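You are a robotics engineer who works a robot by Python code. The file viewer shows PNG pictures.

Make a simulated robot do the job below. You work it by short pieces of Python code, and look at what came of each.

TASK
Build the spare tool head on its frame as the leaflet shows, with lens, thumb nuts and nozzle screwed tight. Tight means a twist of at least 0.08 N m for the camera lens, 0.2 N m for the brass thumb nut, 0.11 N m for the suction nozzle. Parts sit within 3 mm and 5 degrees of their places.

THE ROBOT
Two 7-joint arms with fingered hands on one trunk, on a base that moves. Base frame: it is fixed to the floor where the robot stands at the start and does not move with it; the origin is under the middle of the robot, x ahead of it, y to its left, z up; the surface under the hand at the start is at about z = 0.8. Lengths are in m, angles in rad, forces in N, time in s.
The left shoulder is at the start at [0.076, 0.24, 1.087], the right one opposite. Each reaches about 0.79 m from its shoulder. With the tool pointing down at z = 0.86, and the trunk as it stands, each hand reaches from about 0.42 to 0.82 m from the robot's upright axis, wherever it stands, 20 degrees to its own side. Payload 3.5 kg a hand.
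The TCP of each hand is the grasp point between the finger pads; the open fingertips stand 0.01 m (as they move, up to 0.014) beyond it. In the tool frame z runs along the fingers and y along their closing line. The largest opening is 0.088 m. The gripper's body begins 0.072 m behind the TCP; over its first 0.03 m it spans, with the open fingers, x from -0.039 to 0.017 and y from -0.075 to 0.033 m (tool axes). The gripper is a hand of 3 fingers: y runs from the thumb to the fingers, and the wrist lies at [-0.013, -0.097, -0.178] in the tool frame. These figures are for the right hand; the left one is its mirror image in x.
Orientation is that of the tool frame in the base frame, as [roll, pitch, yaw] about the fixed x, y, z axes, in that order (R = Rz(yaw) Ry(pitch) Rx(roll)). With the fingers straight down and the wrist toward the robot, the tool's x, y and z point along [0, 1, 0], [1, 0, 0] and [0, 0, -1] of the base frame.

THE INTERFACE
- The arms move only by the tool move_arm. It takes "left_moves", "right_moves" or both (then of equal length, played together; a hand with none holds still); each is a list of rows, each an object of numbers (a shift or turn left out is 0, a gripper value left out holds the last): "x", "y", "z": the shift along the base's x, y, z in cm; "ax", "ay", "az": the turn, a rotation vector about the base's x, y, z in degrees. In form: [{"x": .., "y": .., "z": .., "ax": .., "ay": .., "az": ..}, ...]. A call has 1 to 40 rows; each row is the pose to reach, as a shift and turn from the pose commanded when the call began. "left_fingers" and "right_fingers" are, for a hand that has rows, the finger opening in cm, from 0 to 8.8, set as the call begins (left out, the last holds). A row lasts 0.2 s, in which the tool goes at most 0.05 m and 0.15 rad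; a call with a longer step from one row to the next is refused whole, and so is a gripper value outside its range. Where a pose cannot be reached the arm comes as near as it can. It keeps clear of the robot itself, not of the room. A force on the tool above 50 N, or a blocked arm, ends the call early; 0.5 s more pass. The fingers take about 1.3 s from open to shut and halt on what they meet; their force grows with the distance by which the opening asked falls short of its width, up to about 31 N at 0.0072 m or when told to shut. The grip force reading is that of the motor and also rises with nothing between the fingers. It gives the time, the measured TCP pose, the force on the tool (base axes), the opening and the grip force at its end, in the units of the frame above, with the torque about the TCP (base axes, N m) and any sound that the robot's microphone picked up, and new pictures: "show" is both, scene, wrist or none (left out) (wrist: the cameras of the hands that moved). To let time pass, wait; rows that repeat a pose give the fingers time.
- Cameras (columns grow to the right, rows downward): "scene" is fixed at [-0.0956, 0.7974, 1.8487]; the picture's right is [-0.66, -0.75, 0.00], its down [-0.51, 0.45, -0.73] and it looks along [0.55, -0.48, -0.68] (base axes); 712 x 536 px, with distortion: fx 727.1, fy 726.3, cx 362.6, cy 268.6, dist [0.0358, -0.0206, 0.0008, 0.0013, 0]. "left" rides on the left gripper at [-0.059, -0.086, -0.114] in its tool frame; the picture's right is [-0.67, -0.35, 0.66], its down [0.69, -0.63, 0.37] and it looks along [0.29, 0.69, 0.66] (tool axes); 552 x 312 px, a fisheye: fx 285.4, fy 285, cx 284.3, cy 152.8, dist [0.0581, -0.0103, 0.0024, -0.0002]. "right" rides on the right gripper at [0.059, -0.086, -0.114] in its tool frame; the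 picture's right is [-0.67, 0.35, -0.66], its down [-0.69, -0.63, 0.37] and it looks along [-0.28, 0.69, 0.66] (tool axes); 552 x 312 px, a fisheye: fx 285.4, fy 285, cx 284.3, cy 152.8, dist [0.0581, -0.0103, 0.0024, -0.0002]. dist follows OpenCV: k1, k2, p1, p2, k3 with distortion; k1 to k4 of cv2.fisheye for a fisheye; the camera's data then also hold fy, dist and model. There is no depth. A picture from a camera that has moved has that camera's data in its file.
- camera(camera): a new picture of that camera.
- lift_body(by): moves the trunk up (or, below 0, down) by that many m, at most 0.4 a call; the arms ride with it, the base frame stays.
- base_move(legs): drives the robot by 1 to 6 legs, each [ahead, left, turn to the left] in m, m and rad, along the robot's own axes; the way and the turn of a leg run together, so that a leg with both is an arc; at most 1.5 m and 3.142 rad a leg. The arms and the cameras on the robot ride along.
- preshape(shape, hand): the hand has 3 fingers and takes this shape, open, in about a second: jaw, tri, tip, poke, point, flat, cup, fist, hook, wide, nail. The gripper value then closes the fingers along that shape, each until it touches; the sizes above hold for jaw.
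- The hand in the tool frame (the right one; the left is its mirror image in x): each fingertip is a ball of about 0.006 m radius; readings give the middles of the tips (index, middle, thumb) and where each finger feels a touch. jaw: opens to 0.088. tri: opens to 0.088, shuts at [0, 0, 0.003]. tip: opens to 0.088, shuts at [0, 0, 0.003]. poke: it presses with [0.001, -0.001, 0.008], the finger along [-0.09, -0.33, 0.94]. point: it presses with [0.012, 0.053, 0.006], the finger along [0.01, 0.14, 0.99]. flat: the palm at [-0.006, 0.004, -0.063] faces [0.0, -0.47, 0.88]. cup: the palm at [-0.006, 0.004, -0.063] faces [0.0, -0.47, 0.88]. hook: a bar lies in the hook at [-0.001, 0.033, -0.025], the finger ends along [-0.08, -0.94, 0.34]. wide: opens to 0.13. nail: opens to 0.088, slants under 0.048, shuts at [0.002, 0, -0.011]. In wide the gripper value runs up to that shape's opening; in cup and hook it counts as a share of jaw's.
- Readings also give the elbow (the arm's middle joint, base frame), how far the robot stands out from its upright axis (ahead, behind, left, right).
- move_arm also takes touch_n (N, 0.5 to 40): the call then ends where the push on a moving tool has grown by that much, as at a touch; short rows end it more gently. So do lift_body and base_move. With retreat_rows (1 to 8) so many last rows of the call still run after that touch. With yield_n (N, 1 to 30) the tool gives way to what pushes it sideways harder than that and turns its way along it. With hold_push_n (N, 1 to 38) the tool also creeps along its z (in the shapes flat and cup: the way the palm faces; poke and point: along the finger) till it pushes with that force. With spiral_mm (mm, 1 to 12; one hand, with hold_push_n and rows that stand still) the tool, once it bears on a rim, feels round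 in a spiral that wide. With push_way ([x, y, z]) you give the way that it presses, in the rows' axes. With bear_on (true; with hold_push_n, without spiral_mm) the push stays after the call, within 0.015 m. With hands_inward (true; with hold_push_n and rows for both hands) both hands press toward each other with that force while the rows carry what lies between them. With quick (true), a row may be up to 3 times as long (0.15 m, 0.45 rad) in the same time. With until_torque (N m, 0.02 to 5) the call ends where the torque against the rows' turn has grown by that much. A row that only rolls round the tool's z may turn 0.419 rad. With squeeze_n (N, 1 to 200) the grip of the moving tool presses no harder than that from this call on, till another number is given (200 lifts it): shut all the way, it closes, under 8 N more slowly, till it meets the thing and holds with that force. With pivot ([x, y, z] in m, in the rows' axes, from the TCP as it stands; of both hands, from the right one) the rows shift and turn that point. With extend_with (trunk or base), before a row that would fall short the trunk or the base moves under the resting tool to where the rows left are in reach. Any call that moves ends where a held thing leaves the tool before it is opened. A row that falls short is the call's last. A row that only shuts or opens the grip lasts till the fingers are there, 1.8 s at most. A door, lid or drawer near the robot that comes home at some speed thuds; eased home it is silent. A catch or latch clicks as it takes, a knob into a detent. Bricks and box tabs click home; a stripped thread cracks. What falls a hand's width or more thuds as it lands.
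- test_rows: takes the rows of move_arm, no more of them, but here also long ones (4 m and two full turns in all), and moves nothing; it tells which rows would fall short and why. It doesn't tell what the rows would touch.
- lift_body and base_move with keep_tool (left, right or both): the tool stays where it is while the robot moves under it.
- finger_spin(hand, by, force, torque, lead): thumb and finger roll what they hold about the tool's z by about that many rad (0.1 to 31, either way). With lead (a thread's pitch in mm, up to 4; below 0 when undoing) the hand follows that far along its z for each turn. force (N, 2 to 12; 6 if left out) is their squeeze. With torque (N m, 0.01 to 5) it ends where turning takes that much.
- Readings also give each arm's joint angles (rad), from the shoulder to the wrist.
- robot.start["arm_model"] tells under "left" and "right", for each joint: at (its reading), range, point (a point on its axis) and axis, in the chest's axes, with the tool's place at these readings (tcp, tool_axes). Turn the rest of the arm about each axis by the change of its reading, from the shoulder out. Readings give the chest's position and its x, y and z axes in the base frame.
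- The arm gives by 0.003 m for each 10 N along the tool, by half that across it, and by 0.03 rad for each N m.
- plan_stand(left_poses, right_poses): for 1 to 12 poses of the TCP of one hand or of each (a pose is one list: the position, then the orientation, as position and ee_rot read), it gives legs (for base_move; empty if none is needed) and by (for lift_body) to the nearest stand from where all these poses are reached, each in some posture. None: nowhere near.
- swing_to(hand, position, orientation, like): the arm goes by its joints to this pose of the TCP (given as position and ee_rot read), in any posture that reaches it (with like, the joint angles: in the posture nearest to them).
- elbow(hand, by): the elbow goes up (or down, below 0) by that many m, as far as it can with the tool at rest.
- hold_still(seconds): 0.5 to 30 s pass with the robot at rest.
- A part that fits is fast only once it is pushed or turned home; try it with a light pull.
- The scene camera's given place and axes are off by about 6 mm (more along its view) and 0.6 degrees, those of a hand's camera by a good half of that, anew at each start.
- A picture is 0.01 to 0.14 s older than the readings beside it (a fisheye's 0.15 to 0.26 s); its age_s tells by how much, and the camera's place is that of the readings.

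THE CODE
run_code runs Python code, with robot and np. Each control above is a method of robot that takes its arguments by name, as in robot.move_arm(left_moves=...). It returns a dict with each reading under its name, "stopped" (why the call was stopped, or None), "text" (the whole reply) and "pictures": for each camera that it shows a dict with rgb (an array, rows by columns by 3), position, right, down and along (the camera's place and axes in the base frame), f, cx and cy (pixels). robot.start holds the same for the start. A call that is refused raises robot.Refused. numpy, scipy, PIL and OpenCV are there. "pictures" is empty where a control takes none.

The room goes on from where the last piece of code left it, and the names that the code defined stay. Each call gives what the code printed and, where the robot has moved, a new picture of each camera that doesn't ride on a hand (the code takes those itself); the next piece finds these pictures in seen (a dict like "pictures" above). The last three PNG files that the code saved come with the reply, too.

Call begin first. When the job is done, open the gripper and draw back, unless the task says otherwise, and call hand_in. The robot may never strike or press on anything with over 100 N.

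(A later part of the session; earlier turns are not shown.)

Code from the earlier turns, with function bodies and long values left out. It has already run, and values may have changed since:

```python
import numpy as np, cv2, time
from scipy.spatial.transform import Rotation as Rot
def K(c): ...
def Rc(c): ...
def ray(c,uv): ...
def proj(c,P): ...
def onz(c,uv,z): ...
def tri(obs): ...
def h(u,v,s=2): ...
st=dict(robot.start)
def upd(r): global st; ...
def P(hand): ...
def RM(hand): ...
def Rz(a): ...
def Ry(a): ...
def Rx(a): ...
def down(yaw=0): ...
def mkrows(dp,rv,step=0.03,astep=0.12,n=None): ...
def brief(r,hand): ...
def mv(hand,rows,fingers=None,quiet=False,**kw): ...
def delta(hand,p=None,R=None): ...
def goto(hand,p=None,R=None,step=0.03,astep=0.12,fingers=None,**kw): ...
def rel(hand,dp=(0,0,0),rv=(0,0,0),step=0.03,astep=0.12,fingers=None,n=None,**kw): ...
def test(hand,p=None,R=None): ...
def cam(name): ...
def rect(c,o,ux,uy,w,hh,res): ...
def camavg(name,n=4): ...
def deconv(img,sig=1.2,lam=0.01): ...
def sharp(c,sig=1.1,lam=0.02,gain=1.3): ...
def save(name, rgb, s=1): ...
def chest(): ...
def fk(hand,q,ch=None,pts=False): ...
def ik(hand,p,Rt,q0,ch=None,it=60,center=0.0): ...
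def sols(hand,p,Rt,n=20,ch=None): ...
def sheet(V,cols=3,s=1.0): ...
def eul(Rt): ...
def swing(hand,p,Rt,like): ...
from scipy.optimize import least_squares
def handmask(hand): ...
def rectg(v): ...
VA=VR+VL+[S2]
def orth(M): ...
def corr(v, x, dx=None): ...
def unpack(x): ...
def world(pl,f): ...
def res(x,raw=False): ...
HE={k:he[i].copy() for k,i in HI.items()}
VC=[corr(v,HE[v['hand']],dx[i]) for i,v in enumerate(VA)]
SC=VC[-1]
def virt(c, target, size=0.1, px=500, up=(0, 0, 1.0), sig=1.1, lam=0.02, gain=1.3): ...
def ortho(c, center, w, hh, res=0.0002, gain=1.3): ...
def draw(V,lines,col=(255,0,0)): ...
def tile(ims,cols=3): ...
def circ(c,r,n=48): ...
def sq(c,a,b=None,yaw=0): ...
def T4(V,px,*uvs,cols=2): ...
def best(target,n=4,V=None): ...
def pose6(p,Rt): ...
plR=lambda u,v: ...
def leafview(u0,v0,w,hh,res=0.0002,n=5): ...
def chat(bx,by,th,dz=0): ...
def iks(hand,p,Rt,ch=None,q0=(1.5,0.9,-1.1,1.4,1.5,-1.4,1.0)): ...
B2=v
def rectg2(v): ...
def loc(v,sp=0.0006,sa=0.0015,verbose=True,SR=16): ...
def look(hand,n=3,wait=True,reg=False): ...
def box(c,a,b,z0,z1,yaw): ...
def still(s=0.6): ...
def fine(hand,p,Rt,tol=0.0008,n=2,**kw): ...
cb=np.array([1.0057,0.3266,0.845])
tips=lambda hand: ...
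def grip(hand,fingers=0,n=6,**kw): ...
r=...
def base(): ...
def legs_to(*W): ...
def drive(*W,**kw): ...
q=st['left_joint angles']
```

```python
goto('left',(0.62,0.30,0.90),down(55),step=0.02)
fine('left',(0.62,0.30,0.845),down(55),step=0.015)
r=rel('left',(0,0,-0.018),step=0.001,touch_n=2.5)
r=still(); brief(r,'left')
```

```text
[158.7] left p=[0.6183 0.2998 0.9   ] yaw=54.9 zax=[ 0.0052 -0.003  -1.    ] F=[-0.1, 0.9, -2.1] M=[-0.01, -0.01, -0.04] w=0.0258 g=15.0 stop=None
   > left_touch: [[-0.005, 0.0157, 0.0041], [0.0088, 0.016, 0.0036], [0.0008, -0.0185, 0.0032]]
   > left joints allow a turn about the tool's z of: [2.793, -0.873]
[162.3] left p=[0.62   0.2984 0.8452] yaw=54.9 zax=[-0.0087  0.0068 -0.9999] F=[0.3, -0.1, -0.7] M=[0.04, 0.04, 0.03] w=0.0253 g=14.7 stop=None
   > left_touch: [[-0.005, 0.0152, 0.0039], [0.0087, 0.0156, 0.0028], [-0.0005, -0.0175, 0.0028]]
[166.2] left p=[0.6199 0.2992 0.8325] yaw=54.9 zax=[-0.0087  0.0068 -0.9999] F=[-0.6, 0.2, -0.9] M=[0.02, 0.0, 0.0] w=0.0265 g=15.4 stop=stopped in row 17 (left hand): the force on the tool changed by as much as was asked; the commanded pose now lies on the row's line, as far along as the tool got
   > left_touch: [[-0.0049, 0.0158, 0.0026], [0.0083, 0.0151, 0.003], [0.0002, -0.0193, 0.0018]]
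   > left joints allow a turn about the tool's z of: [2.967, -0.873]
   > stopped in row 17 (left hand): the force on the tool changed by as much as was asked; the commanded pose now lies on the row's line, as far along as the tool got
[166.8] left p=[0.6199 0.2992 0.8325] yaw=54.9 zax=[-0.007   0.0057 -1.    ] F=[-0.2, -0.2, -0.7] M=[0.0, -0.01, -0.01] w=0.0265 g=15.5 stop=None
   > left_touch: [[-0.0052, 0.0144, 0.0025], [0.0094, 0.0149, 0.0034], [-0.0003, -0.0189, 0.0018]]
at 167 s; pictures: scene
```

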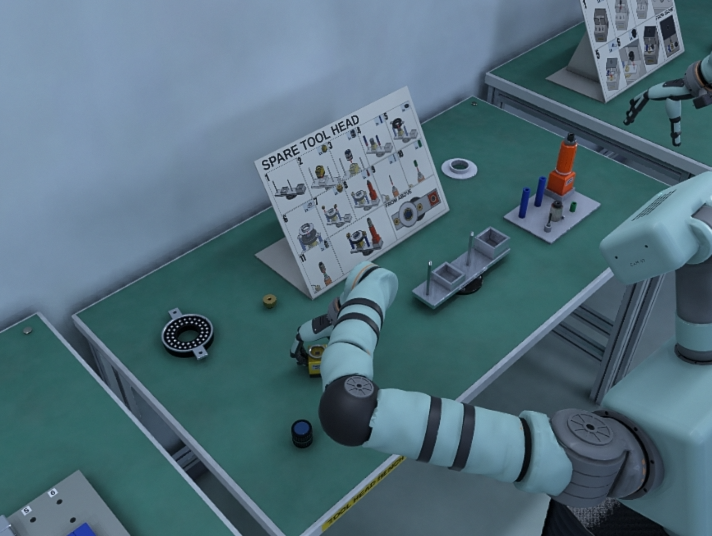

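```python
rel('left',(0,0,-0.0005),quiet=True)
grip('left',6.5,n=5)
rel('left',(0,0,0.05),step=0.015)
b1=look('left')
goto('left',(0.62,0.30,0.885),down(-35))
b2=look('left')
cb=np.array([0.619,0.2975,0.845])
ims=[draw(virt(v,cb-[0,0,0.02],0.09,600),box(cb,0.034,0.042,0.802,0.845,55)+[[cb]]) for v in (b1,b2)]
save('f.png',tile(ims,2))
```

```text
[169.5] left p=[0.6193 0.2989 0.8317] yaw=54.9 zax=[-0.0087  0.0068 -0.9999] F=[0.4, 0.3, -1.0] M=[0.0, 0.01, -0.01] w=0.0665 g=0.1 stop=None
   > left joints allow a turn about the tool's z of: [2.967, -0.873]
[170.8] left p=[0.6189 0.298  0.8816] yaw=54.9 zax=[-0.0085  0.0053 -0.9999] F=[-0.6, -0.2, 0.5] M=[-0.01, 0.02, -0.01] w=0.0665 g=0.1 stop=None
   > left joints allow a turn about the tool's z of: [2.793, -0.873]
[174.5] left p=[0.6197 0.301  0.885 ] yaw=-34.8 zax=[ 0.0042 -0.009  -1.    ] F=[0.0, -0.6, -0.3] M=[0.02, -0.01, -0.03] w=0.0665 g=0.1 stop=None
   > left joints allow a turn about the tool's z of: [1.222, -2.443]
at 175 s; pictures: scene, f.png
```

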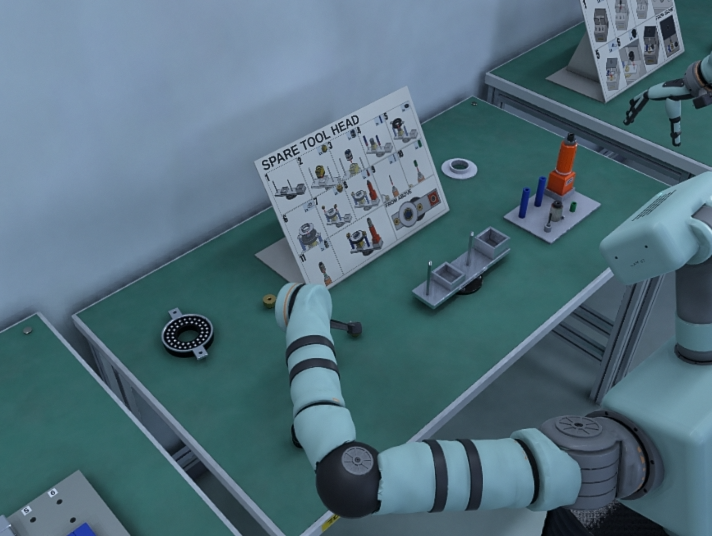

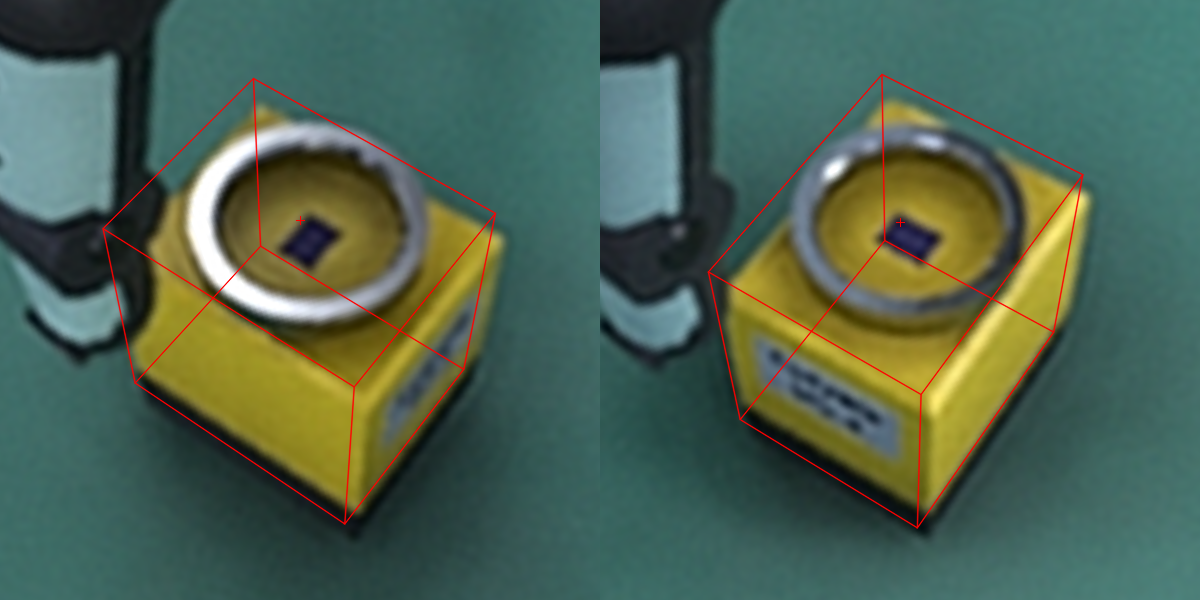

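```python
x,e=T4(ims,600,(311,240),(909,241)); print(x,e)
for nme,uvs in dict(c_label_near=[(368,402),(728,287)],c_label_far=[(504,233),(930,407)],c_back=[(261,101),(1093,195)],bot1=[(352,538),(748,430)],bot2=[(483,372),(926,538)]).items(): print(nme,*T4(ims,600,*uvs))
cb=x
fine('left',(cb[0],cb[1],0.86),down(-35),step=0.015)
r=goto('left',(cb[0],cb[1],0.834),down(-35),step=0.008,touch_n=4)
if not r['stopped']:
    r=grip('left',0,squeeze_n=15)
    r=rel('left',(0,0,0.03),step=0.01)
    a4=look('left'); brief(st,'left')
    V=virt(a4,P('left'),0.10,700); save('f.png',V['rgb'])
```

```text
[0.62   0.2967 0.8402] [1. 1.]
c_label_near [0.6387 0.3176 0.7822] [14.2 14.2]
c_label_far [0.631  0.3019 0.8143] [23.7 23.7]
c_back [0.6081 0.2813 0.8781] [9.5 9.5]
bot1 [0.6386 0.3175 0.7232] [16.1 16.1]
bot2 [0.6301 0.3028 0.7691] [26.2 26.2]
[178.6] left p=[0.6224 0.2965 0.8614] yaw=-34.9 zax=[-0.0058 -0.002  -1.    ] F=[0.1, 0.2, -0.4] M=[0.01, -0.02, 0.0] w=0.0666 g=0.0 stop=None
[180.1] left p=[0.6191 0.2949 0.8318] yaw=-34.9 zax=[ 0.0066 -0.0021 -1.    ] F=[-0.1, 0.0, 0.2] M=[0.0, 0.0, 0.0] w=0.0666 g=0.1 stop=None
   > left joints allow a turn about the tool's z of: [1.396, -2.443]
[182.4] left p=[0.6192 0.2948 0.8317] yaw=-34.9 zax=[ 0.0077 -0.0005 -1.    ] F=[0.0, -0.1, 0.2] M=[0.0, -0.02, 0.02] w=0.0343 g=15.4 stop=None
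   > left_touch: [[-0.0051, 0.0191, 0.0034], [0.0099, 0.0185, 0.003], [0.0002, -0.0229, 0.0015]]
   > left joints allow a turn about the tool's z of: [1.396, -2.443]
[183.6] left p=[0.6208 0.2969 0.8625] yaw=-34.9 zax=[ 0.0077 -0.0005 -1.    ] F=[0.3, -0.3, -1.3] M=[0.01, -0.03, -0.01] w=0.0333 g=14.8 stop=None
   > left_touch: [[-0.0054, 0.0189, 0.0027], [0.0099, 0.0198, 0.0027], [-0.0002, -0.0226, 0.0023]]
   > left joints allow a turn about the tool's z of: [1.222, -2.443]
[184.2] left p=[0.6207 0.2969 0.8623] yaw=-34.9 zax=[ 0.0066 -0.0021 -1.    ] F=[0.8, 1.2, -0.5] M=[0.01, -0.01, -0.01] w=0.0333 g=14.8 stop=None
   > left_touch: [[-0.0048, 0.0189, 0.0026], [0.0097, 0.0189, 0.003], [0.0003, -0.0228, 0.0022]]
at 184 s; pictures: scene, f.png
```

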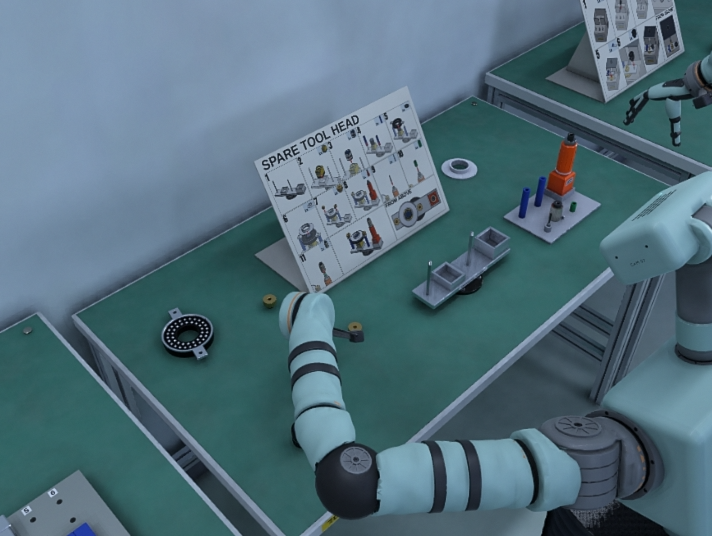

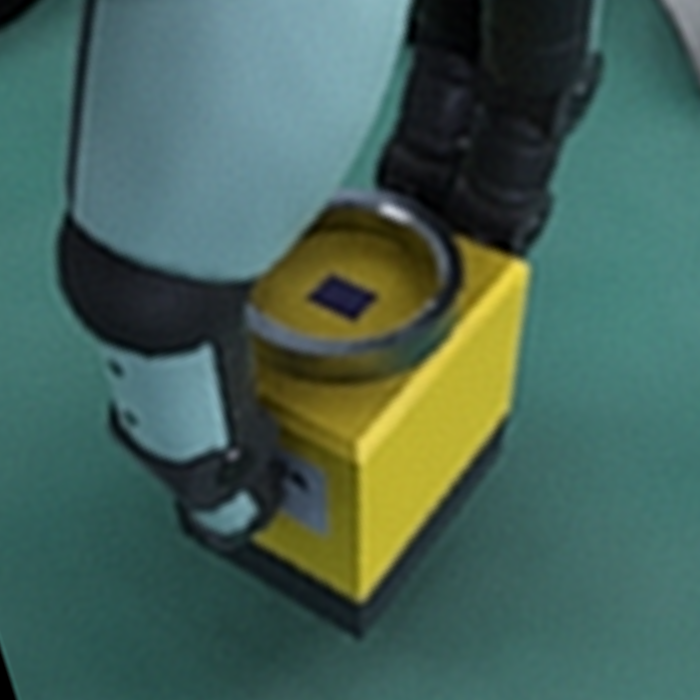

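```python
def fitheld(V,v,model,uv,x0,sig):
    # model in a frame parallel to the tool's; returns offset + rotvec in the tool frame
    model=np.array(model,float); uv=np.array(uv,float); x0=np.array(x0,float); sig=np.array(sig,float)
    W=lambda x:(model@Rot.from_rotvec(x[3:]).as_matrix().T+x[:3])@v['R'].T+v['tcp']
    fn=lambda x:np.r_[((proj(V,W(x))-uv)/2.5).ravel(),(x-x0)/sig]
    s=least_squares(fn,x0,x_scale=sig); print('fit',(s.x*1000).round(1),'res px',(proj(V,W(s.x))-uv).round(0).tolist()); return s.x
# origin at bottom centre; tool z points down
mdl=[(0.0165,-0.0205,0),(-0.0165,-0.0205,0),(-0.0165,0.0205,0),(-0.0168,-0.0208,-0.042),(-0.0168,0.0208,-0.042),(0,0,-0.042),(-0.017,-0.021,-0.008),(-0.017,0.021,-0.008)]
hx=fitheld(V,a4,mdl,[(180,528),(361,637),(507,443),(359,451),(530,264),(342,297),(360,603),(511,411)],[0,-0.002,0.031,0,0,0],[.003,.001,.002,.02,.03,.02])
goto('left',(0.60,0.2,0.975),down(-10),step=0.025)
goto('left',(0.60,0.02,0.975),down(3.8),step=0.025)
b3=look('left',reg=True)
FY=3.85; A=np.array([0.6113,-0.0307,0.849]); B=np.array([0.620,-0.168,0.862]); S1p=np.array([0.6071,0.0311,0.919]); S2p=np.array([0.6153,-0.0923,0.919])
def framelines(): return [sq(A,0.053,0.045,FY),sq(A,0.043,0.035,FY),sq(B,0.053,0.053,FY),sq(B,0.043,0.043,FY),[S1p,S1p-[0,0,0.0876]],[S2p,S2p-[0,0,0.0876]]]
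save('f.png',tile([draw(virt(v,A,0.09,600),framelines()) for v in (b3,VC[13],VC[4],VC[11],VC[29],VC[31])],3))
```

```text
fit [ -1.1  -2.1  29.1  -7.1 -10.6  -6.5] res px [[6.0, -3.0], [-1.0, -5.0], [-6.0, 4.0], [-1.0, 3.0], [-0.0, -8.0], [1.0, -1.0], [1.0, 5.0], [-1.0, 5.0]]
[186.1] left p=[0.5997 0.1985 0.9765] yaw=-9.9 zax=[ 0.0014 -0.0013 -1.    ] F=[-0.1, -1.0, -0.6] M=[0.02, -0.01, 0.0] w=0.0333 g=15.3 stop=None
   > left_touch: [[-0.0048, 0.019, 0.0034], [0.0099, 0.0192, 0.0035], [0.0011, -0.0233, 0.0037]]
   > left joints allow a turn about the tool's z of: [1.571, -1.745]
[188.3] left p=[0.598  0.0222 0.9735] yaw=3.7 zax=[-0.0046  0.0007 -1.    ] F=[0.0, 0.6, 0.3] M=[0.0, 0.02, 0.03] w=0.0333 g=15.4 stop=None
   > left_touch: [[-0.0052, 0.0185, 0.003], [0.0096, 0.0187, 0.0032], [0.0009, -0.0228, 0.0031]]
   > left joints allow a turn about the tool's z of: [2.269, -1.222]
loc n 54 d mm/mrad [-0.1  0.  -0.3  1.3  0.6 -0.3] rms 0.084
at 189 s; pictures: scene, f.png
```

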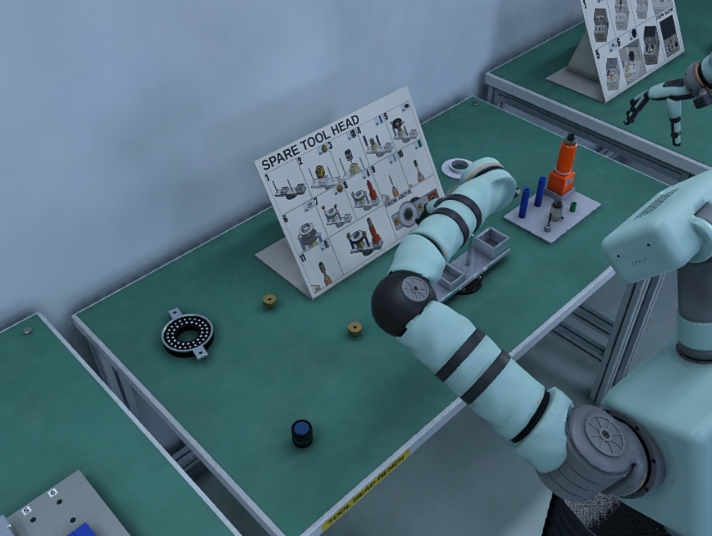

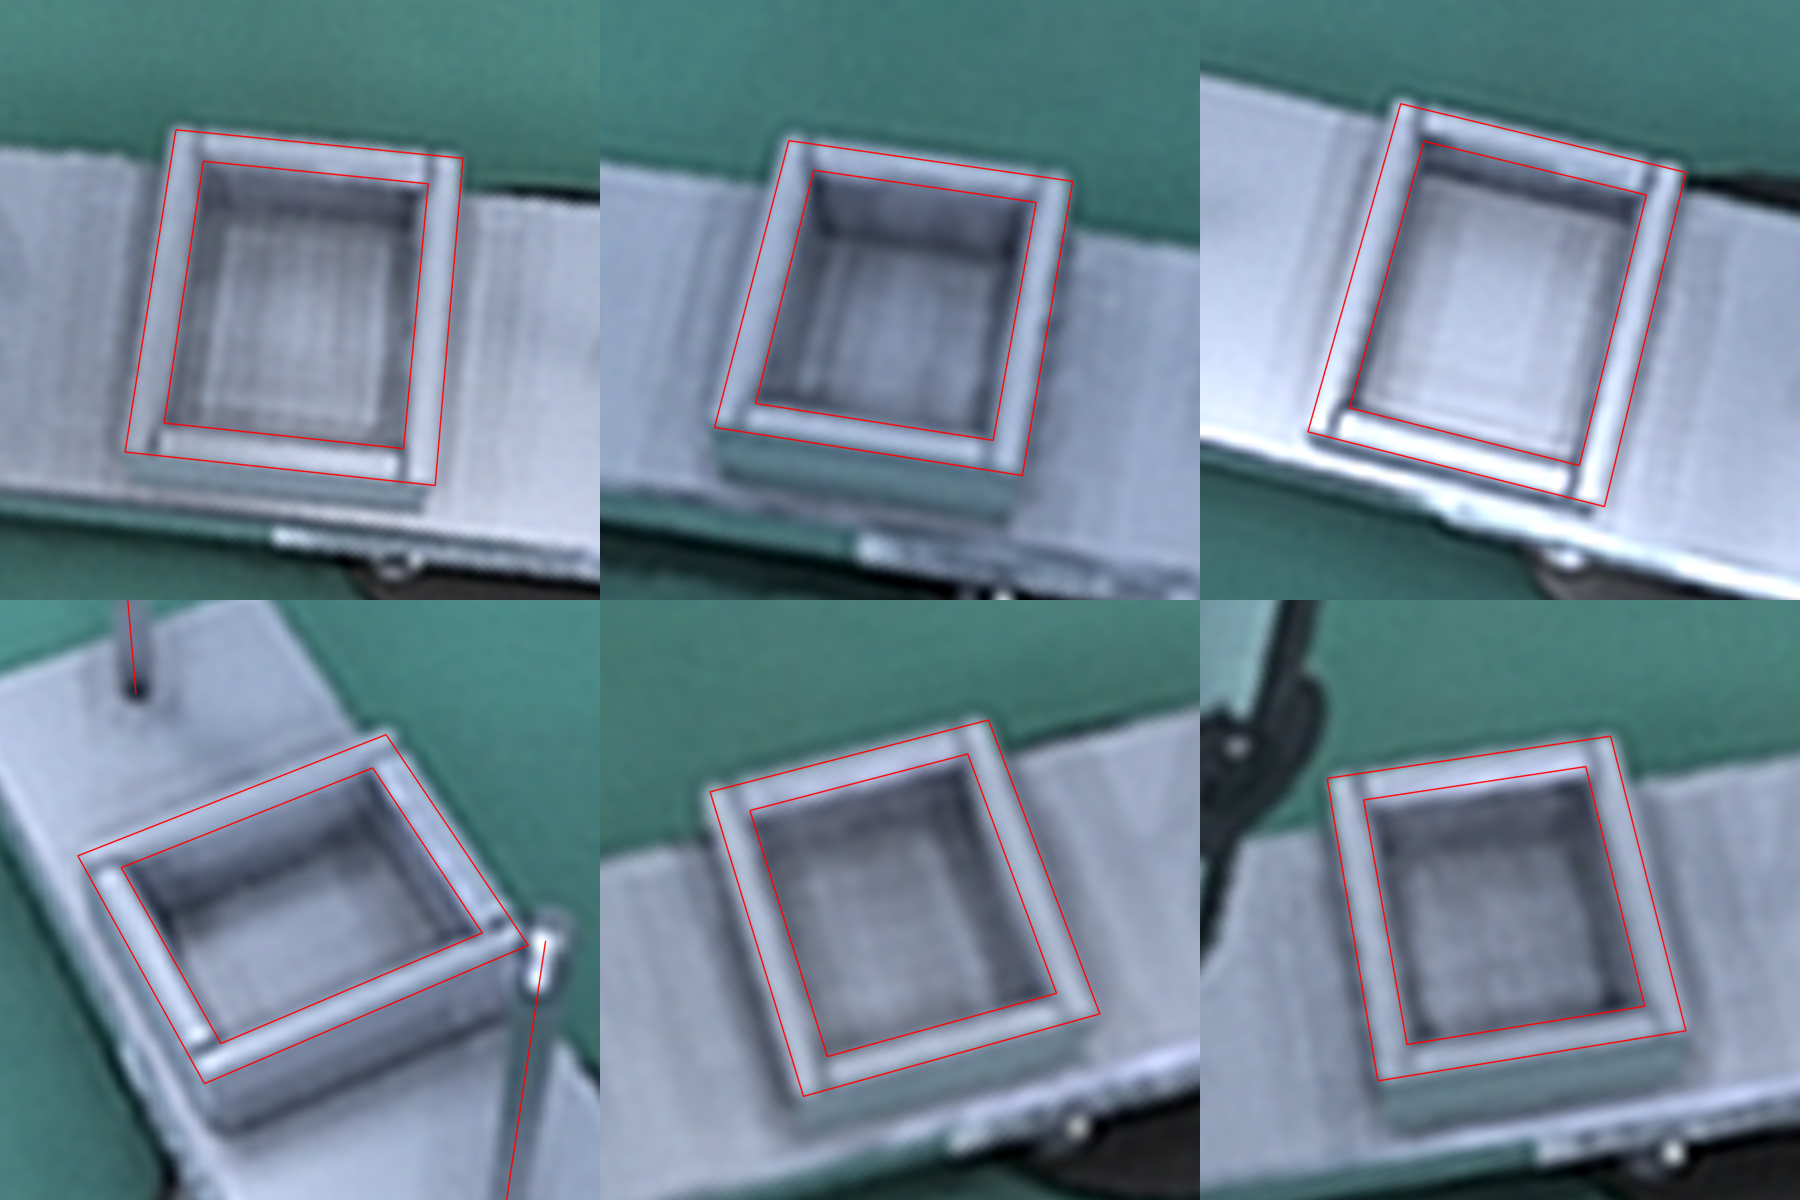

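```python
A=np.array([0.6113,-0.0305,0.849])
Rt=down(FY); tgt=A-Rt@np.array([hx[0],hx[1],0])
goto('left',(tgt[0],tgt[1],0.97),Rt,step=0.02)
fine('left',(tgt[0],tgt[1],0.888),Rt,step=0.012,touch_n=4)
b4=look('left',wait=False,reg=True)
def heldbox(v,x,a,b,hh):
    c=[np.array([[a,b,z],[a,-b,z],[-a,-b,z],[-a,b,z],[a,b,z]])*[.5,.5,1] for z in (0,-hh)]
    return [(k@Rot.from_rotvec(x[3:]).as_matrix().T+x[:3])@v['R'].T+v['tcp'] for k in c]
V=virt(b4,A+[0,0,0.01],0.10,800)
save('f.png',tile([V,draw(draw(V,framelines()),heldbox(b4,hx,0.034,0.042,0.042),(0,255,255))],2))
print(heldbox(b4,hx,0,0,0)[0][0]-A)
```

```text
[190.3] left p=[ 0.6132 -0.0302  0.97  ] yaw=3.7 zax=[-0.0046  0.0007 -1.    ] F=[-0.8, -0.5, -0.7] M=[0.0, -0.01, -0.02] w=0.0334 g=14.8 stop=None
   > left_touch: [[-0.0049, 0.0187, 0.003], [0.0085, 0.0188, 0.0028], [0.0003, -0.023, 0.0029]]
   > left joints allow a turn about the tool's z of: [2.094, -1.047]
[196.7] left p=[ 0.6139 -0.0311  0.8884] yaw=3.7 zax=[ 0.0066 -0.0006 -1.    ] F=[0.1, 1.0, -1.4] M=[0.01, 0.02, -0.01] w=0.0334 g=14.8 stop=None
   > left_touch: [[-0.0047, 0.0186, 0.0026], [0.0086, 0.0188, 0.0032], [0.0013, -0.0231, 0.0032]]
loc n 45 d mm/mrad [-0.1  0.6 -2.2  0.5  1.8 -1.2] rms 0.074
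[ 0.0007 -0.0013  0.0081]
at 197 s; pictures: scene, f.png
```

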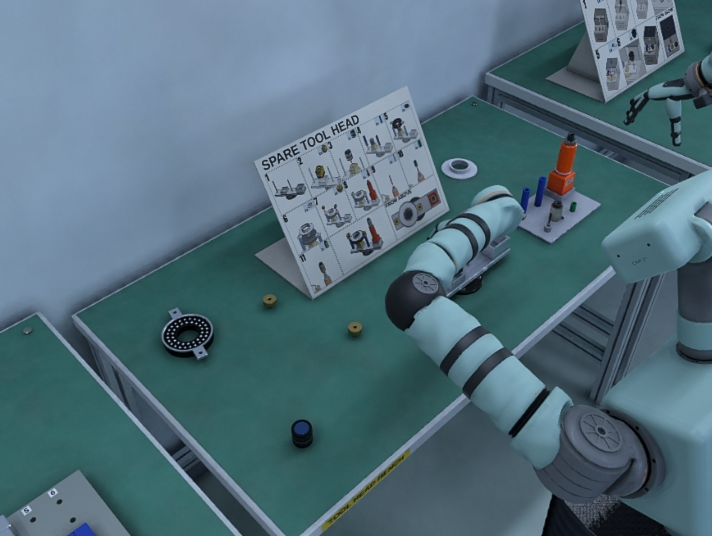

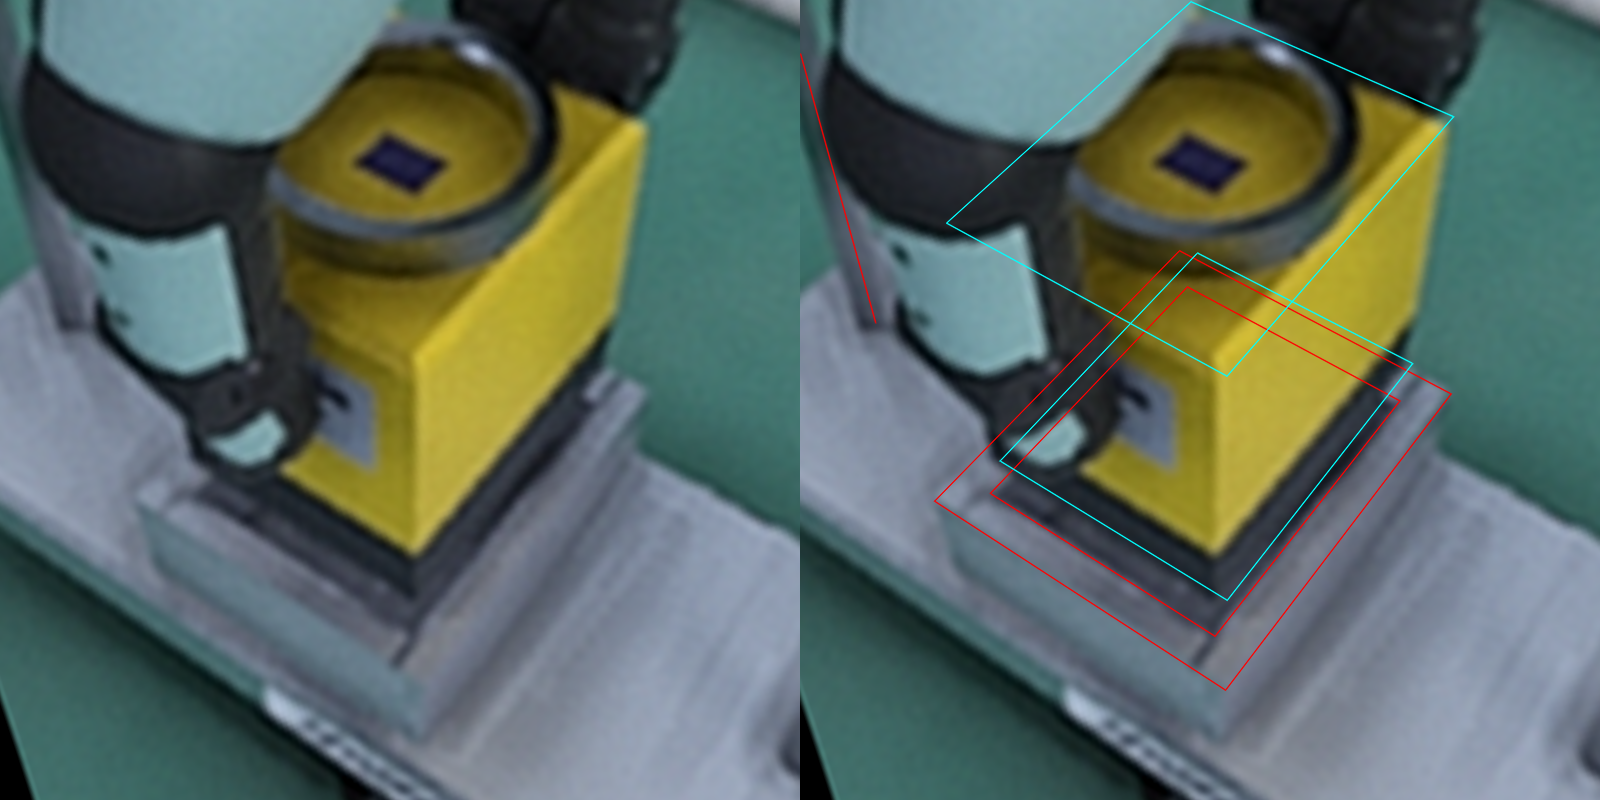

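```python
MT={}
for hd in ('left','right'):
    vs=[v for v in VA if v['hand']==hd]
    ts=np.array([v['R'].T@(v['position']-v['tcp']) for v in vs]); Rs=Rot.from_matrix([v['R'].T@orth(Rc(v)).T for v in vs])
    MT[hd]=(np.median(ts,0),Rs.mean().as_matrix())
    print(hd,MT[hd][0],ts.std(0)*1000,(Rs*Rs.mean().inv()).as_rotvec().std(0)*1000)
    print((ts-MT[hd][0])[:8]*1000)
rel('left',(-0.0006,0.0012,-0.004),step=0.002)
r=rel('left',(0,0,-0.026),step=0.0015,touch_n=3)
r=still(); brief(r,'left')
```

```text
left [-0.0591 -0.0859 -0.1136] [0.722  0.9393 0.758 ] [1.3777 1.1114 1.1664]
[[ 0.     -0.2109  1.3262]
 [ 0.4936 -0.8478 -0.4436]
 [ 0.2462 -0.7746  0.    ]
 [-0.0833 -0.4812 -0.5805]
 [-0.6501  1.2586  0.908 ]
 [-0.9844 -0.289   1.1973]
 [ 1.4417  1.7402 -0.7721]
 [-0.7174 -0.4726 -0.113 ]]
right [ 0.0587 -0.0864 -0.1135] [1.0349 0.8331 0.41  ] [1.1053 1.3235 1.4562]
[[ 0.319  -0.6785  0.0273]
 [-0.0237 -0.6539  0.7099]
 [ 1.5254  0.6005 -0.5481]
 [ 0.2043  0.1714  0.3522]
 [-0.0704 -0.0349 -0.2571]
 [-1.4737  1.6719  0.4998]
 [-0.9646  0.0349 -0.2353]
 [ 0.0166 -0.4551  0.2243]]
[197.7] left p=[ 0.6124 -0.0298  0.8846] yaw=4.1 zax=[ 0.0009 -0.0049 -1.    ] F=[0.1, -0.7, -1.2] M=[0.0, 0.03, 0.02] w=0.0334 g=14.9 stop=None
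   > left_touch: [[-0.0048, 0.0188, 0.0035], [0.0092, 0.0194, 0.0033], [0.0006, -0.0233, 0.0032]]
   > left joints allow a turn about the tool's z of: [2.269, -1.047]
[199.1] left p=[ 0.612  -0.0292  0.8813] yaw=4.1 zax=[ 0.0009 -0.0049 -1.    ] F=[2.0, -0.4, 0.1] M=[0.0, -0.04, 0.0] w=0.0334 g=15.3 stop=stopped in row 5 (left hand): the force on the tool changed by as much as was asked; the commanded pose now lies on the row's line, as far along as the tool got
   > left_touch: [[-0.005, 0.0191, 0.0021], [0.0092, 0.0188, 0.0042], [-0.0017, -0.022, 0.0033]]
   > left joints allow a turn about the tool's z of: [2.269, -1.047]
   > stopped in row 5 (left hand): the force on the tool changed by as much as was asked; the commanded pose now lies on the row's line, as far along as the tool got
[199.7] left p=[ 0.6119 -0.0292  0.8813] yaw=4.1 zax=[ 0.0009 -0.0049 -1.    ] F=[1.3, 0.0, 0.3] M=[0.0, -0.03, -0.01] w=0.0334 g=14.7 stop=None
   > left_touch: [[-0.0047, 0.0193, 0.0029], [0.0087, 0.0188, 0.003], [-0.0011, -0.0229, 0.0032]]
at 200 s; pictures: scene
```

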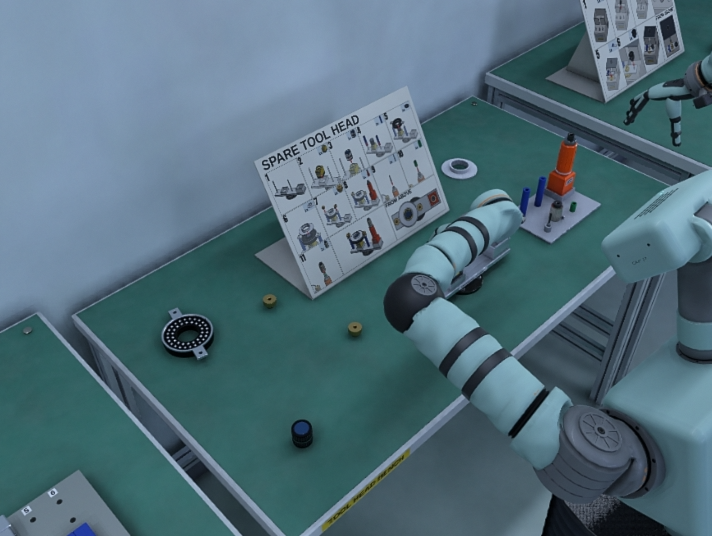

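```python
def look(hand,n=3,wait=True,reg=False):
    if wait: upd(robot.hold_still(seconds=0.6))
    v=camavg(hand,n); v['hand']=hand
    if hand=='scene':
        d=dict(SC); d['rgb']=v['rgb']; return d
    t,Rm=MT[hand]; t=np.array([-0.059 if hand=='left' else 0.059,-0.086,-0.1137])
    Rt2=orth(Rc(v)).T@Rm.T; Rt=Rot.from_matrix([Rt2,v['R']]).mean().as_matrix()
    p=(v['tcp']+(v['position']-Rt@t))/2
    v['tcp']=p; v['R']=Rt; v['position']=p+Rt@t; v['right'],v['down'],v['along']=(Rt@Rm).T
    v=corr(v,HE[hand])
    return loc(v,0.0004,0.001) if reg else v
rel('left',(0.0012,0,0.001),step=0.002)
r=rel('left',(0,0,-0.024),step=0.001,touch_n=4)
r=still(); brief(r,'left')
```

```text
[200.1] left p=[ 0.613  -0.0289  0.881 ] yaw=4.1 zax=[ 0.0009 -0.0049 -1.    ] F=[0.6, -0.8, -1.6] M=[0.0, -0.02, 0.01] w=0.0335 g=15.0 stop=None
   > left_touch: [[-0.0047, 0.0192, 0.0029], [0.0086, 0.0188, 0.0039], [-0.0014, -0.023, 0.0031]]
   > left joints allow a turn about the tool's z of: [2.269, -1.047]
[204.8] left p=[ 0.6145 -0.0299  0.8652] yaw=4.0 zax=[ 0.0009 -0.0049 -1.    ] F=[0.3, 0.5, 0.6] M=[0.02, -0.05, -0.04] w=0.0337 g=15.2 stop=stopped in row 21 (left hand): the force on the tool changed by as much as was asked; the commanded pose now lies on the row's line, as far along as the tool got
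   > left_touch: [[-0.0051, 0.0194, 0.0026], [0.0087, 0.0185, 0.0024], [-0.0002, -0.0224, 0.0026]]
   > left joints allow a turn about the tool's z of: [2.269, -1.047]
   > stopped in row 21 (left hand): the force on the tool changed by as much as was asked; the commanded pose now lies on the row's line, as far along as the tool got
[205.4] left p=[ 0.6145 -0.0299  0.8653] yaw=4.0 zax=[ 0.0009 -0.0049 -1.    ] F=[-0.4, 1.8, -0.8] M=[0.01, 0.01, -0.04] w=0.0337 g=14.4 stop=None
   > left_touch: [[-0.005, 0.0188, 0.0028], [0.0089, 0.0191, 0.0031], [-0.0001, -0.023, 0.0026]]
at 205 s; pictures: scene
```

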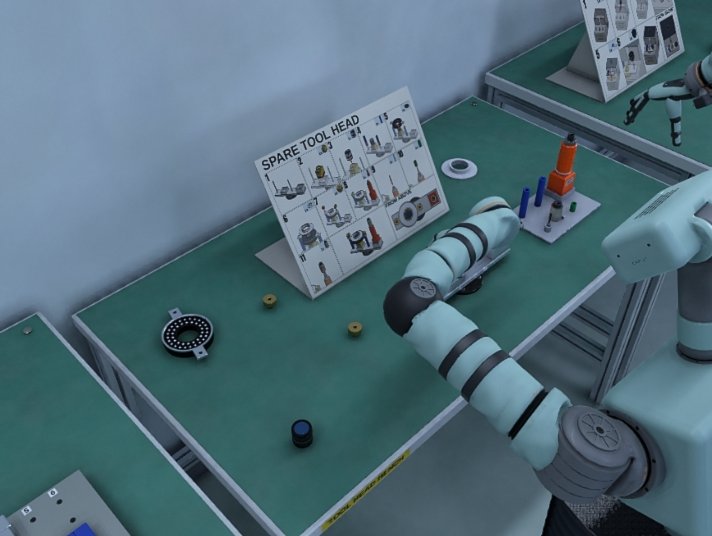

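```python
r=mv('left',[dict(x=0,y=0,z=0)]*8,hold_push_n=10)
r=still(); brief(r,'left')
b5=look('left',wait=False)
V=virt(b5,A+[0,0,0.01],0.10,700)
save('f.png',tile([V,draw(draw(V,framelines()),box(A,0.042,0.034,0.8314,0.8734,FY),(0,255,255))],2))
```

```text
[207.2] left p=[ 0.6139 -0.029   0.8638] yaw=4.0 zax=[ 0.0041 -0.0067 -1.    ] F=[1.3, 1.0, 9.2] M=[-0.04, 0.06, -0.06] w=0.0347 g=15.3 stop=None
   > left_touch: [[-0.0059, 0.0189, 0.0028], [0.0091, 0.0182, 0.0027], [0.0001, -0.0232, 0.0018]]
   > left joints allow a turn about the tool's z of: [2.269, -1.047]
[207.8] left p=[ 0.6139 -0.029   0.8638] yaw=4.0 zax=[ 0.0041 -0.0067 -1.    ] F=[1.4, 1.1, 9.4] M=[0.03, 0.03, -0.07] w=0.0347 g=15.0 stop=None
   > left_touch: [[-0.0048, 0.0188, 0.0025], [0.0086, 0.0188, 0.0032], [0.0001, -0.0236, 0.0025]]
at 208 s; pictures: scene, f.png
```

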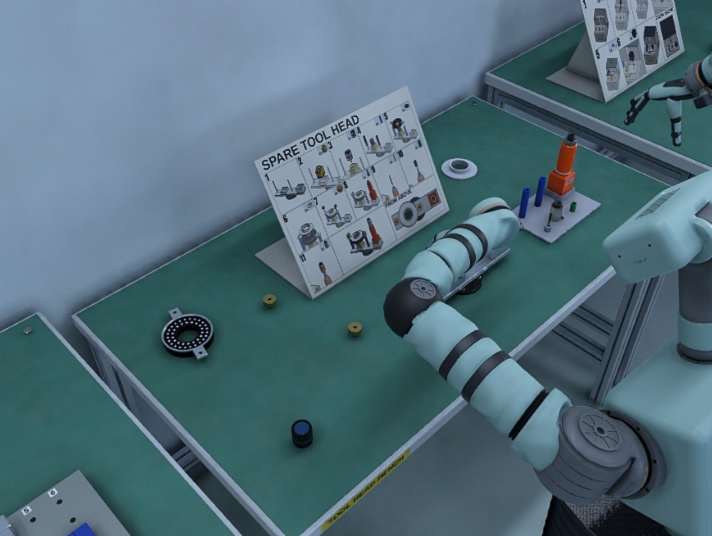

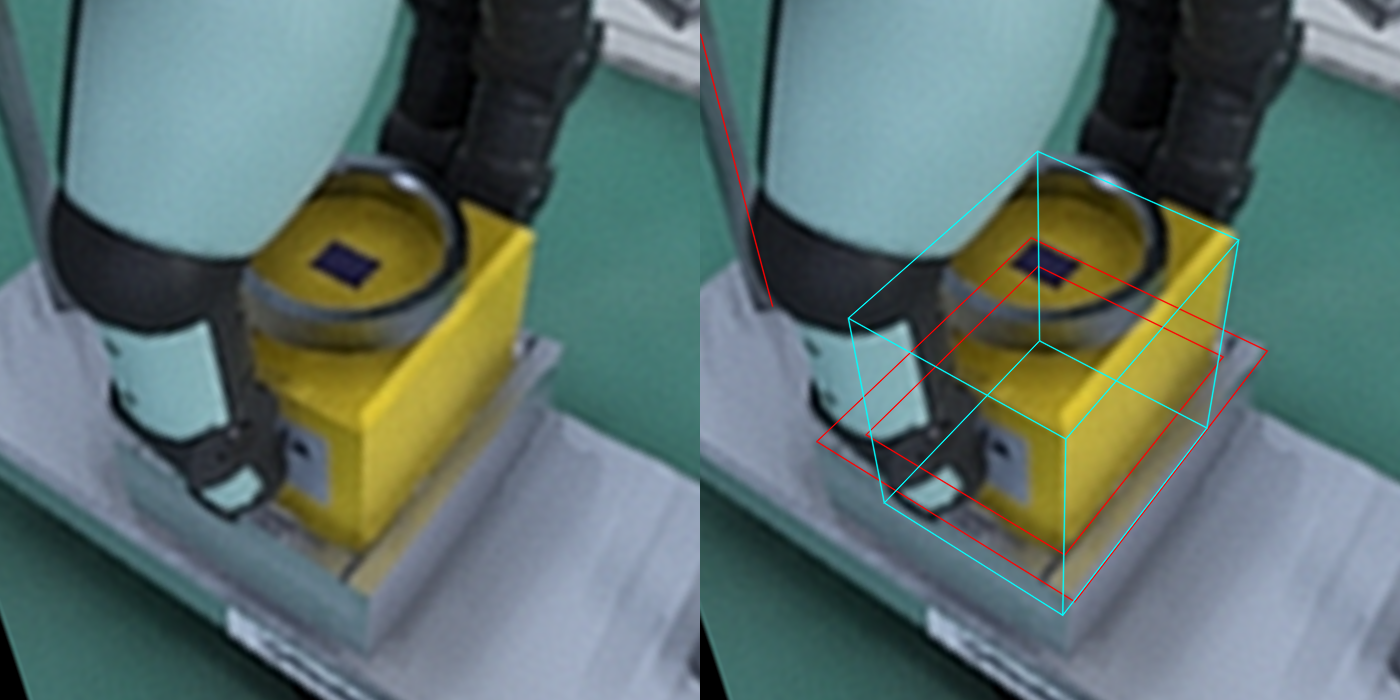

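```python
for i in range(4):
    r=rel('left',(0,0,0.002),step=0.001,quiet=True); r=still(0.5); print(P('left'),r['left_ft_force'],r.get('left_mean force'))
    if r['left_ft_force'][2]<-4: break
r=mv('left',[dict(x=0,y=0,z=0)]*10,hold_push_n=8)
r=mv('left',[dict(x=0,y=0,z=0)]*8,hold_push_n=18)
r=still(); brief(r,'left')
```

```text
[ 0.6141 -0.0291  0.8642] [-0.5, 1.1, 6.2] [-0.94, 1.57, 5.67]
[ 0.6143 -0.0302  0.864 ] [-1.5, 2.4, 3.7] [-0.88, 1.76, 3.7]
[ 0.614  -0.0299  0.8645] [2.7, 1.0, 0.0] [2.72, 1.05, -0.09]
[ 0.6146 -0.0297  0.865 ] [2.7, 0.6, -1.3] [2.16, 0.56, -1.5]
[214.3] left p=[ 0.6158 -0.0295  0.8638] yaw=4.1 zax=[ 0.0041 -0.0067 -1.    ] F=[1.0, 1.6, 7.2] M=[0.0, 0.0, -0.02] w=0.0344 g=15.6 stop=None
   > left_touch: [[-0.0056, 0.0191, 0.0025], [0.0094, 0.0192, 0.0032], [-0.0001, -0.0225, 0.0018]]
   > left joints allow a turn about the tool's z of: [2.269, -1.047]
[216.1] left p=[ 0.6145 -0.0296  0.8592] yaw=3.9 zax=[ 0.0132 -0.0081 -0.9999] F=[1.4, 1.6, 18.4] M=[-0.02, -0.11, -0.04] w=0.0353 g=15.5 stop=None
   > left_touch: [[-0.0059, 0.0199, 0.0061], [0.0091, 0.0188, 0.0016], [-0.0002, -0.0227, 0.0025]]
   > left joints allow a turn about the tool's z of: [2.269, -1.047]
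[216.7] left p=[ 0.6145 -0.0296  0.8592] yaw=3.9 zax=[ 0.0132 -0.0081 -0.9999] F=[2.3, 1.3, 17.8] M=[-0.03, -0.12, -0.05] w=0.0353 g=15.0 stop=None
   > left_touch: [[-0.0054, 0.0208, 0.0049], [0.0102, 0.0195, 0.0018], [0.0002, -0.0228, 0.0017]]
at 217 s; pictures: scene
```

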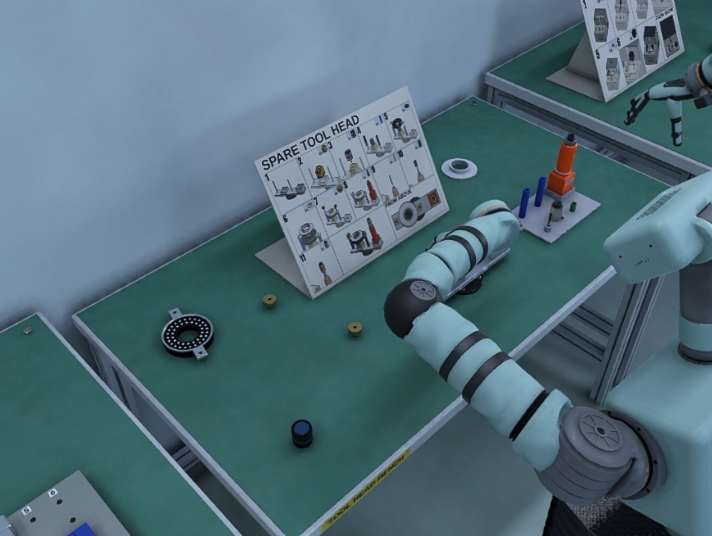

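```python
b6=look('left',wait=False)
r=mv('left',[dict(x=0,y=0,z=0)]*10,hold_push_n=2)
grip('left',6.0,n=5)
rel('left',(0,0,0.045),step=0.012)
b7=look('left',reg=True)
goto('left',(0.60,0.0,0.95),down(-45))
b8=look('left',reg=True)
ims=[draw(draw(virt(v,A+[0,0,0.015],0.09,600),framelines()),box(A,0.042,0.034,0.8314,0.8744,FY)[1:2],(0,255,255)) for v in (b6,b7,b8)]
save('f.png',tile(ims,3))
```

```text
[218.9] left p=[ 0.6146 -0.0286  0.861 ] yaw=4.1 zax=[ 0.003  -0.0058 -1.    ] F=[0.4, 0.6, 2.1] M=[0.0, -0.03, 0.03] w=0.0336 g=15.0 stop=None
   > left_touch: [[-0.0068, 0.0193, 0.0033], [0.0099, 0.0192, 0.003], [-0.0002, -0.0225, 0.0026]]
   > left joints allow a turn about the tool's z of: [2.269, -1.047]
[221.1] left p=[ 0.615  -0.0303  0.8602] yaw=4.1 zax=[ 0.001  -0.0059 -1.    ] F=[-0.6, 0.1, 0.6] M=[0.01, 0.04, -0.02] w=0.0614 g=0.0 stop=None
   > left joints allow a turn about the tool's z of: [2.269, -1.047]
[222.3] left p=[ 0.6137 -0.0302  0.9051] yaw=4.1 zax=[ 0.001  -0.0059 -1.    ] F=[0.6, 0.0, 0.7] M=[0.01, 0.01, 0.03] w=0.0614 g=0.0 stop=None
   > left joints allow a turn about the tool's z of: [2.269, -1.047]
loc n 46 d mm/mrad [ 0.  -0.1  0.3 -0.  -0.4 -0.9] rms 0.10200000000000001
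[225.0] left p=[0.6004 0.0002 0.9522] yaw=-45.1 zax=[ 0.004   0.0017 -1.    ] F=[0.7, -0.6, 0.1] M=[0.04, 0.0, 0.02] w=0.0614 g=0.0 stop=None
   > left joints allow a turn about the tool's z of: [1.571, -2.094]
loc n 19 d mm/mrad [ 0.1 -0.6 -0.4  0.9  0.5 -1.2] rms 0.064
at 226 s; pictures: scene, f.png
```

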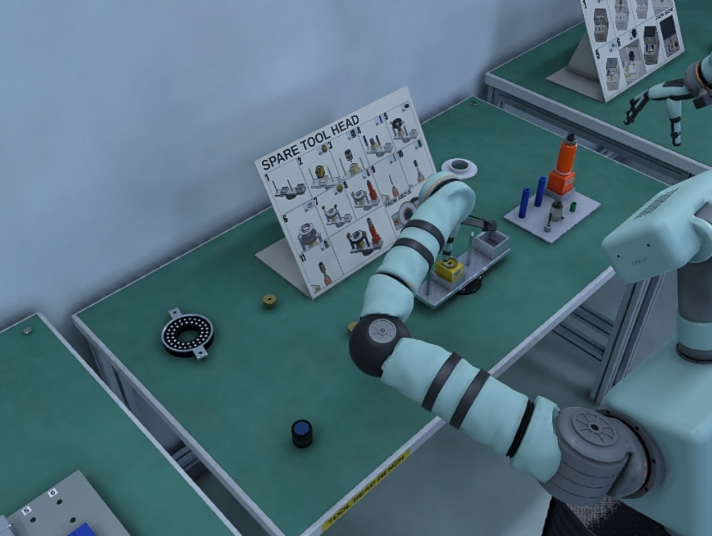

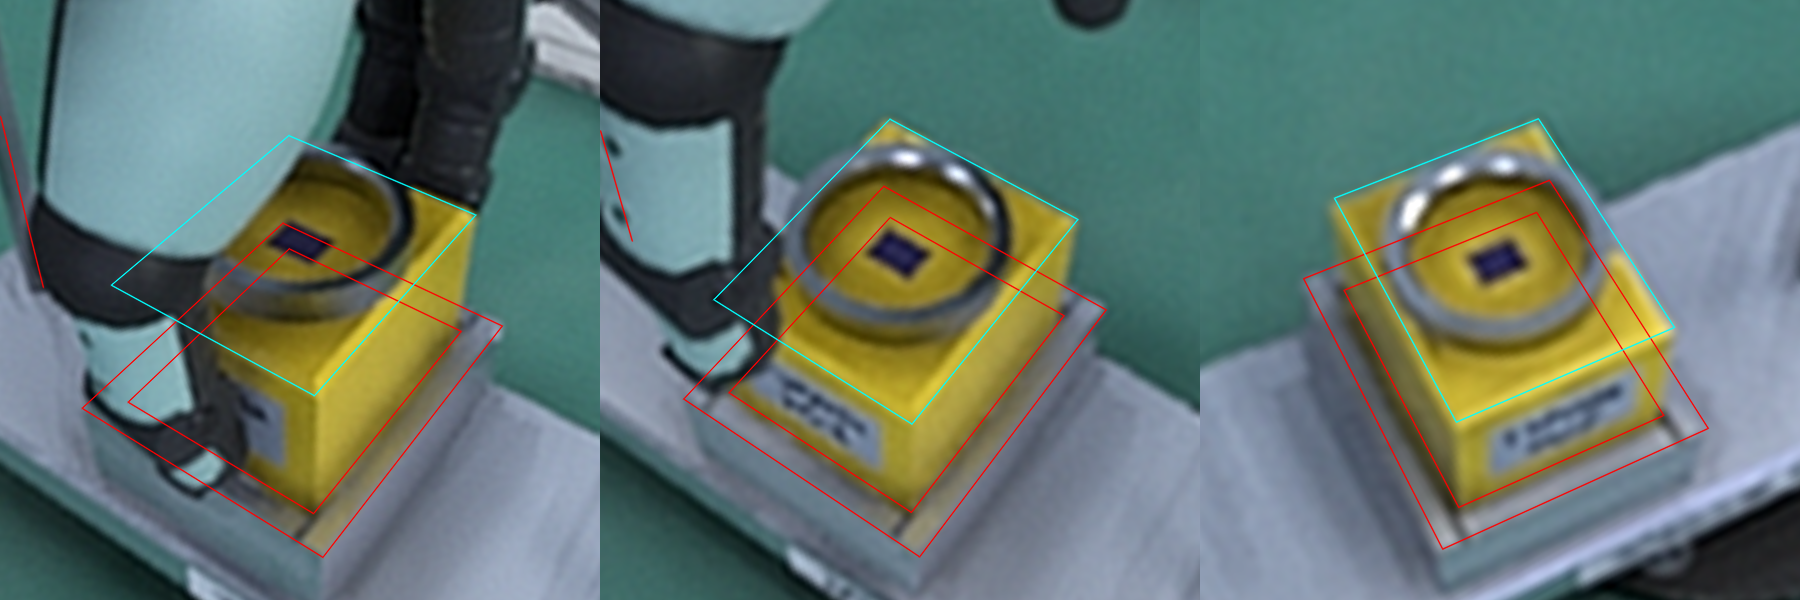

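```python
SEN,e=T4(ims,600,(300,242),(898,251),(1497,262)); print('sensor',SEN,e)
goto('left',(0.58,0.15,0.98),down(-10))
goto('left',(0.58,0.26,0.92),down(-10))
n1=look('left')
goto('left',(0.50,0.47,0.90),down(10))
c1=look('left')
goto('left',(0.53,0.45,0.89),down(-45))
c2=look('left')
print(st['left_joint angles'])
tg=np.array([0.515,0.412,0.82])
ims=[virt(v,tg,0.08,500) for v in (c1,c2,B2,VC[21],SC)]+[virt(n1,(0.64,0.186,0.81),0.06,500)]
save('f.png',tile(ims,3))
```

```text
sensor [ 0.6115 -0.03    0.875 ] [0.3 0.3 0.6]
[227.3] left p=[0.5811 0.153  0.9781] yaw=-10.1 zax=[ 0.0017  0.0007 -1.    ] F=[-0.1, -0.4, 0.8] M=[-0.02, -0.04, -0.04] w=0.0614 g=0.1 stop=None
   > left joints allow a turn about the tool's z of: [1.745, -1.745]
[229.4] left p=[0.5808 0.2601 0.9209] yaw=-10.1 zax=[ 0.0017  0.0007 -1.    ] F=[-0.1, -0.3, -0.9] M=[-0.01, 0.0, 0.0] w=0.0614 g=0.1 stop=None
   > left joints allow a turn about the tool's z of: [1.571, -1.92]
[232.1] left p=[0.4958 0.4645 0.8998] yaw=10.1 zax=[-0.0015 -0.0064 -1.    ] F=[0.5, -0.7, 1.4] M=[-0.02, -0.01, -0.04] w=0.0614 g=0.1 stop=None
   > left joints allow a turn about the tool's z of: [1.047, -1.396]
[234.6] left p=[0.5325 0.4524 0.8888] yaw=-45.3 zax=[ 0.0018 -0.0033 -1.    ] F=[0.4, -0.4, 0.5] M=[0.01, 0.0, 0.03] w=0.0614 g=0.0 stop=None
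   > left joints allow a turn about the tool's z of: [0.175, -2.269]
[1.637, 1.897, -1.401, 1.576, 2.684, -1.19, -0.576]
at 235 s; pictures: scene, f.png
```

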